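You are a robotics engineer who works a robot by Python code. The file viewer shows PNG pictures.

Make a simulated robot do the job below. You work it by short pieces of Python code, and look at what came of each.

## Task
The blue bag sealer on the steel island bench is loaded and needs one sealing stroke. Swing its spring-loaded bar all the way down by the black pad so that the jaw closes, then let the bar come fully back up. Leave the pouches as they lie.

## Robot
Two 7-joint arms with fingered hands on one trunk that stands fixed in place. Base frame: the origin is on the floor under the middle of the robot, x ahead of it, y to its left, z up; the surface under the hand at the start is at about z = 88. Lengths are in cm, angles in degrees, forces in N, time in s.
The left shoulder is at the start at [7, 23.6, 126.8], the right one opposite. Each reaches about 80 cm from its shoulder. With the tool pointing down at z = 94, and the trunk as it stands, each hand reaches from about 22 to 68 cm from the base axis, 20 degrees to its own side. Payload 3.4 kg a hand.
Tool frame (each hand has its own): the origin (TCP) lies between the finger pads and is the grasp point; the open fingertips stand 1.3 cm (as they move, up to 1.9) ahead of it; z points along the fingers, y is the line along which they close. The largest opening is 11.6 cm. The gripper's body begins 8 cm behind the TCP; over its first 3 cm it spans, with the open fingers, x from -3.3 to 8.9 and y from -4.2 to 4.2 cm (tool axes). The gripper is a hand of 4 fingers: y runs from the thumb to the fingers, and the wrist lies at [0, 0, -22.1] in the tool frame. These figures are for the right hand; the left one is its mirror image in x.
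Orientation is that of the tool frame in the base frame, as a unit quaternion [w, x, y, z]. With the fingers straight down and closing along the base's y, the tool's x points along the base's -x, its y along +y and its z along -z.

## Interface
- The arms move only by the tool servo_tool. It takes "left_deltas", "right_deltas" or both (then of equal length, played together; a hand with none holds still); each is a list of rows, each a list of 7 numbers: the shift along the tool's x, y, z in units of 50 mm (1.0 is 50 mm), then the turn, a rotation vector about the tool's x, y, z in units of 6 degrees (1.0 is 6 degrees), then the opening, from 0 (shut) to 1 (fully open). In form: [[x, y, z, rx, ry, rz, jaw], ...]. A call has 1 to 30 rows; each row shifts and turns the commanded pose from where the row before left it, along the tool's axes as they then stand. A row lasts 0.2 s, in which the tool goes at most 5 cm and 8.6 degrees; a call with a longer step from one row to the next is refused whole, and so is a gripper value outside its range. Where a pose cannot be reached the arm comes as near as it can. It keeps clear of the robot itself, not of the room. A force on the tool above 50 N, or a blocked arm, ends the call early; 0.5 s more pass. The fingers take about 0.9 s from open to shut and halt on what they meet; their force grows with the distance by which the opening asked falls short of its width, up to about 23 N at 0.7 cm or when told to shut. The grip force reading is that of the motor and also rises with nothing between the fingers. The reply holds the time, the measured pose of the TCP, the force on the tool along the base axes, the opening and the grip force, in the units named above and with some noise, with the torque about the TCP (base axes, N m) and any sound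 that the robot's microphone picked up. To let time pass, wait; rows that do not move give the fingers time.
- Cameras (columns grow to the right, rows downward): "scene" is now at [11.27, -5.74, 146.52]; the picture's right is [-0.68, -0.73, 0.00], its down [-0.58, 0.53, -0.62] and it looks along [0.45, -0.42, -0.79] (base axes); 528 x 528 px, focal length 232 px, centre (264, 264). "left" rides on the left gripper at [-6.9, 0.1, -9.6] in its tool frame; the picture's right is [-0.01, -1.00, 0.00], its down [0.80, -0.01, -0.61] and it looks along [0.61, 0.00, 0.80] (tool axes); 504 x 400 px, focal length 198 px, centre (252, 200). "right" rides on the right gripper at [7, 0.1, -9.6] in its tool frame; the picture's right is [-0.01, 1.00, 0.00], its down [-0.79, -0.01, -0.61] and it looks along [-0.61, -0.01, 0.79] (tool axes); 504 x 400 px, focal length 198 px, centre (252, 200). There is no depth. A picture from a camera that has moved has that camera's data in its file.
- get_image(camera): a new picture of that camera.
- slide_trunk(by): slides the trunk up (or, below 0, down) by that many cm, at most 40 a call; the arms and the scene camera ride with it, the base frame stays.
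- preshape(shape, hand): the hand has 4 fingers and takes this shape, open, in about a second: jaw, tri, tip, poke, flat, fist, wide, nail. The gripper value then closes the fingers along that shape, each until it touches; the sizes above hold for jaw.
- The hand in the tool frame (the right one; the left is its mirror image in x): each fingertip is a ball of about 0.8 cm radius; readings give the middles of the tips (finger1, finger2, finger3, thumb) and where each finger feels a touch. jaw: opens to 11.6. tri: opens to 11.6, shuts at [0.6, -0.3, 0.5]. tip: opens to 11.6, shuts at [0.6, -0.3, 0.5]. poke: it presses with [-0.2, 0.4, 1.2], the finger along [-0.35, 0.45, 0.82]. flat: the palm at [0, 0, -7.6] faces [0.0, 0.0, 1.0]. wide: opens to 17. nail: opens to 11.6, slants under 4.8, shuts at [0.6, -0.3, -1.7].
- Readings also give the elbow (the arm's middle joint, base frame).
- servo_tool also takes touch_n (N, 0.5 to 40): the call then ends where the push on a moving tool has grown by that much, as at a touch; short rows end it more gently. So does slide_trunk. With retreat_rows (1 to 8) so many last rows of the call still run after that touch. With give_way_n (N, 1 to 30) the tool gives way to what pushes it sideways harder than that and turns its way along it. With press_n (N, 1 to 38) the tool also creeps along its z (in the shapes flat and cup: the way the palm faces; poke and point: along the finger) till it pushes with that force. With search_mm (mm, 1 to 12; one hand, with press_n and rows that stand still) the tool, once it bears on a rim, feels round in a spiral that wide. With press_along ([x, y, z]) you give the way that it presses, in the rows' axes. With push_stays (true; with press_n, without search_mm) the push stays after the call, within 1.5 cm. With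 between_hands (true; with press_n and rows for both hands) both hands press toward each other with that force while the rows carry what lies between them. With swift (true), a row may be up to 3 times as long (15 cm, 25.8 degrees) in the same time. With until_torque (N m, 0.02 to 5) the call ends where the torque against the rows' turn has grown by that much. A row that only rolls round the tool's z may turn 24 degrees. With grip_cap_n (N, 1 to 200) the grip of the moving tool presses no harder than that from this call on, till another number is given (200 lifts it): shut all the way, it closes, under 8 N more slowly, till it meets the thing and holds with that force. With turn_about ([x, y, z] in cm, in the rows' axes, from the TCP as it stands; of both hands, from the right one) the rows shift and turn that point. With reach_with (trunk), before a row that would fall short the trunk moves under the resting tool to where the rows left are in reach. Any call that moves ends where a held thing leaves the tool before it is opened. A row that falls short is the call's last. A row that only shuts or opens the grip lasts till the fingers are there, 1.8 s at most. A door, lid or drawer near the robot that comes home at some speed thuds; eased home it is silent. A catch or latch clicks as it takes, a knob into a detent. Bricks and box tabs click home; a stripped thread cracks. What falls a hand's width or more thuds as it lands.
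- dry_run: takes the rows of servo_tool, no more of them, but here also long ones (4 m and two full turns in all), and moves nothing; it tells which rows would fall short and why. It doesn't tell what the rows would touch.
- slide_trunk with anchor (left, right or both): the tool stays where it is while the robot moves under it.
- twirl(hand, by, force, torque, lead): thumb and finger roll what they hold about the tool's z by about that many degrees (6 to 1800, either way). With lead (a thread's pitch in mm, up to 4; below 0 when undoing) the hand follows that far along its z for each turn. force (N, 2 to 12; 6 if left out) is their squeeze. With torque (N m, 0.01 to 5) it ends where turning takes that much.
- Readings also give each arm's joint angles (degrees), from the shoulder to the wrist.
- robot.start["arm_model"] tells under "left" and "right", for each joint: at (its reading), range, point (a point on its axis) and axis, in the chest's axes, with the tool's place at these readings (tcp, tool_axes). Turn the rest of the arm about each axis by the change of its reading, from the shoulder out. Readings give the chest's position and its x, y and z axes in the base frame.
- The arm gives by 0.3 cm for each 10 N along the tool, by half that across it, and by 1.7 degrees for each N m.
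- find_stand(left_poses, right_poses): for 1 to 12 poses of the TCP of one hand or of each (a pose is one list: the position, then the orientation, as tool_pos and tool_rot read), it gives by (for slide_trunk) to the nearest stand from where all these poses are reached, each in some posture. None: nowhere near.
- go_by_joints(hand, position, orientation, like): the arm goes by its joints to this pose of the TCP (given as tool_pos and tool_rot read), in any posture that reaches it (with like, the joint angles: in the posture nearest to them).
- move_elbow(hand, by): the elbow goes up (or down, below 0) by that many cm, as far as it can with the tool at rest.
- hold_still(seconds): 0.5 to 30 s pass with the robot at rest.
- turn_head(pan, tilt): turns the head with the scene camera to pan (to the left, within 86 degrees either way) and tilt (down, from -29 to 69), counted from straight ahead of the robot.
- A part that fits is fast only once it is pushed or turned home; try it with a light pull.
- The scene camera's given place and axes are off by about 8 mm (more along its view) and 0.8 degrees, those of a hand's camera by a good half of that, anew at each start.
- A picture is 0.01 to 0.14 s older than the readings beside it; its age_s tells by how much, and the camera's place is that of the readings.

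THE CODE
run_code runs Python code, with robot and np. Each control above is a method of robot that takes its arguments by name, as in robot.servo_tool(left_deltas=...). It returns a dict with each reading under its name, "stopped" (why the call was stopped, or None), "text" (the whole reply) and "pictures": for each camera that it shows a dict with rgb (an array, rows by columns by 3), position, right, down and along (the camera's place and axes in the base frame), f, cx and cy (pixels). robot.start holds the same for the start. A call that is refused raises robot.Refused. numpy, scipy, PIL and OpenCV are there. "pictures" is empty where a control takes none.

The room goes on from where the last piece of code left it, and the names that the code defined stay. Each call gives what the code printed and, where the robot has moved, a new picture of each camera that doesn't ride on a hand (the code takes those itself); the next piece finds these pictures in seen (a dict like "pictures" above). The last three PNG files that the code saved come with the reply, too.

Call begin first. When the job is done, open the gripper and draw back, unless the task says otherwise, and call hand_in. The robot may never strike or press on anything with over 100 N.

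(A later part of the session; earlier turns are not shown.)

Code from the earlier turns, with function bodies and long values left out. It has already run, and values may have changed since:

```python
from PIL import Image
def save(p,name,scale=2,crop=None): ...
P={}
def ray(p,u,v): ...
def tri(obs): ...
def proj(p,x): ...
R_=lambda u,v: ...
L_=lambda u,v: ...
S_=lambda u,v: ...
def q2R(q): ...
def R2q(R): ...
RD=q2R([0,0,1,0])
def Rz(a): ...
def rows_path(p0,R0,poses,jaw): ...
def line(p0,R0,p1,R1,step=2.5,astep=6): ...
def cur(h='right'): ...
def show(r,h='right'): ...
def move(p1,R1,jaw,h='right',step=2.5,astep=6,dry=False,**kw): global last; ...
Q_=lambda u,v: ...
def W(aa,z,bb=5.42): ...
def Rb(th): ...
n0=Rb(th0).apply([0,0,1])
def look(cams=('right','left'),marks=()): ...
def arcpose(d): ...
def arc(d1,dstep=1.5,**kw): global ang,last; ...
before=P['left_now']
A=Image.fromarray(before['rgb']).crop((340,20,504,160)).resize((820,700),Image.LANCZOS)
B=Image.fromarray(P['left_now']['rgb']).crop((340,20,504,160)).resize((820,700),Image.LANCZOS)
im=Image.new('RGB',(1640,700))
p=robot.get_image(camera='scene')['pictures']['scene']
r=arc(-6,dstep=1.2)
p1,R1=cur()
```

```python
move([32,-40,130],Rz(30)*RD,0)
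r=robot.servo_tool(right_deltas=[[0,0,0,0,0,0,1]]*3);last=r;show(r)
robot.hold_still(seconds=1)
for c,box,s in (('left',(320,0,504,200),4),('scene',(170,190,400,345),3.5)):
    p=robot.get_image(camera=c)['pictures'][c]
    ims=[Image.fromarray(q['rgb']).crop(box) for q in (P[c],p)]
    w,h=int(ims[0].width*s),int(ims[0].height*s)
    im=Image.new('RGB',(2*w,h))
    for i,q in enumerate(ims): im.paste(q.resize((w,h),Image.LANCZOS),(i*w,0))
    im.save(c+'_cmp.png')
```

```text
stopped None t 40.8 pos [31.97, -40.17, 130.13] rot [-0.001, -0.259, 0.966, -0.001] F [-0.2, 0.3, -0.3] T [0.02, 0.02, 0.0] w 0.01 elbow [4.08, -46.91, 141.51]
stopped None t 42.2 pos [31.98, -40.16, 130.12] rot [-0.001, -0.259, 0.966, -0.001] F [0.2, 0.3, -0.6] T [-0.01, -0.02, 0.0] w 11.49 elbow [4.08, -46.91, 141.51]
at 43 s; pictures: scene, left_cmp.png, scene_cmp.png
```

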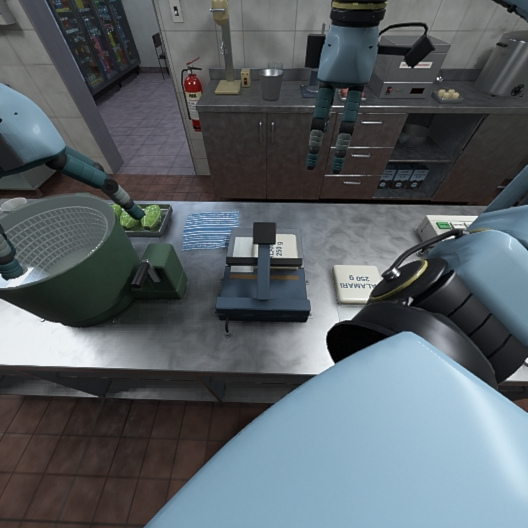

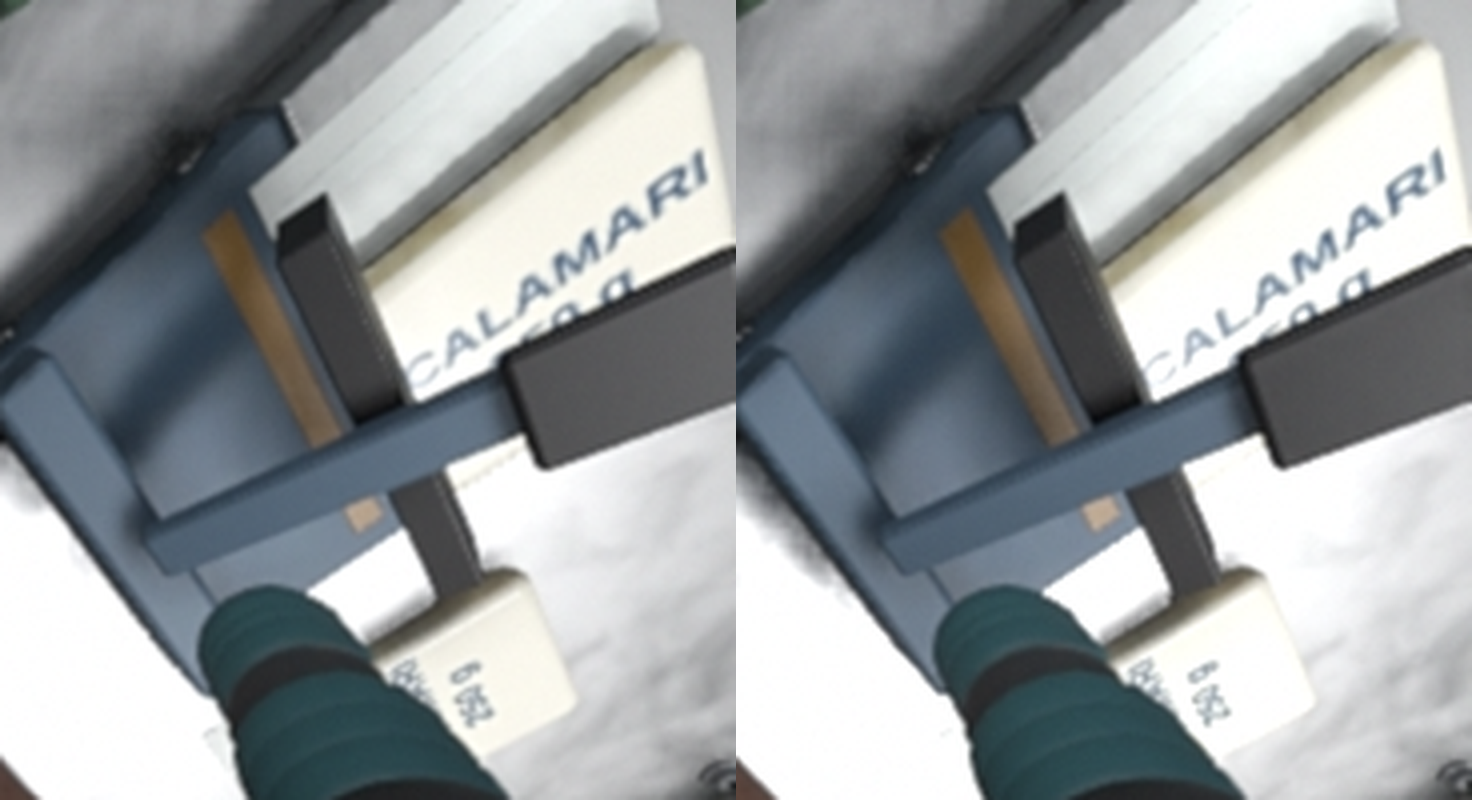

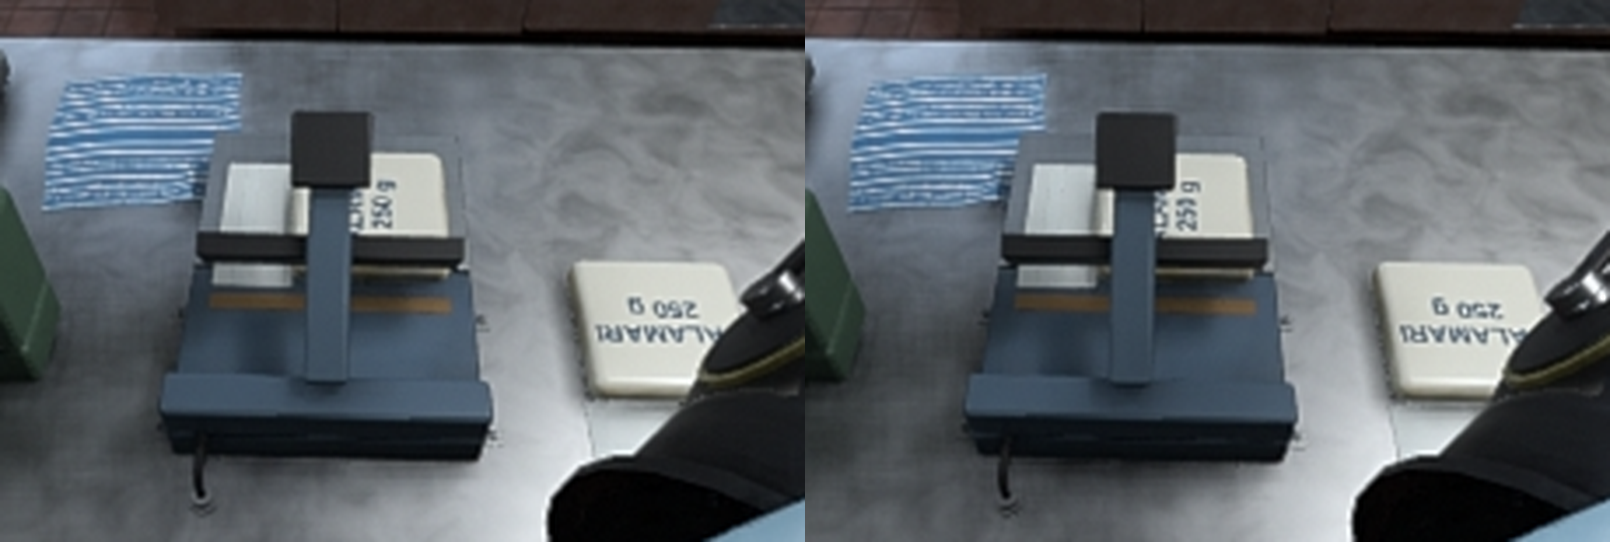

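Request:
hand_in()

```text
Handed in.
```

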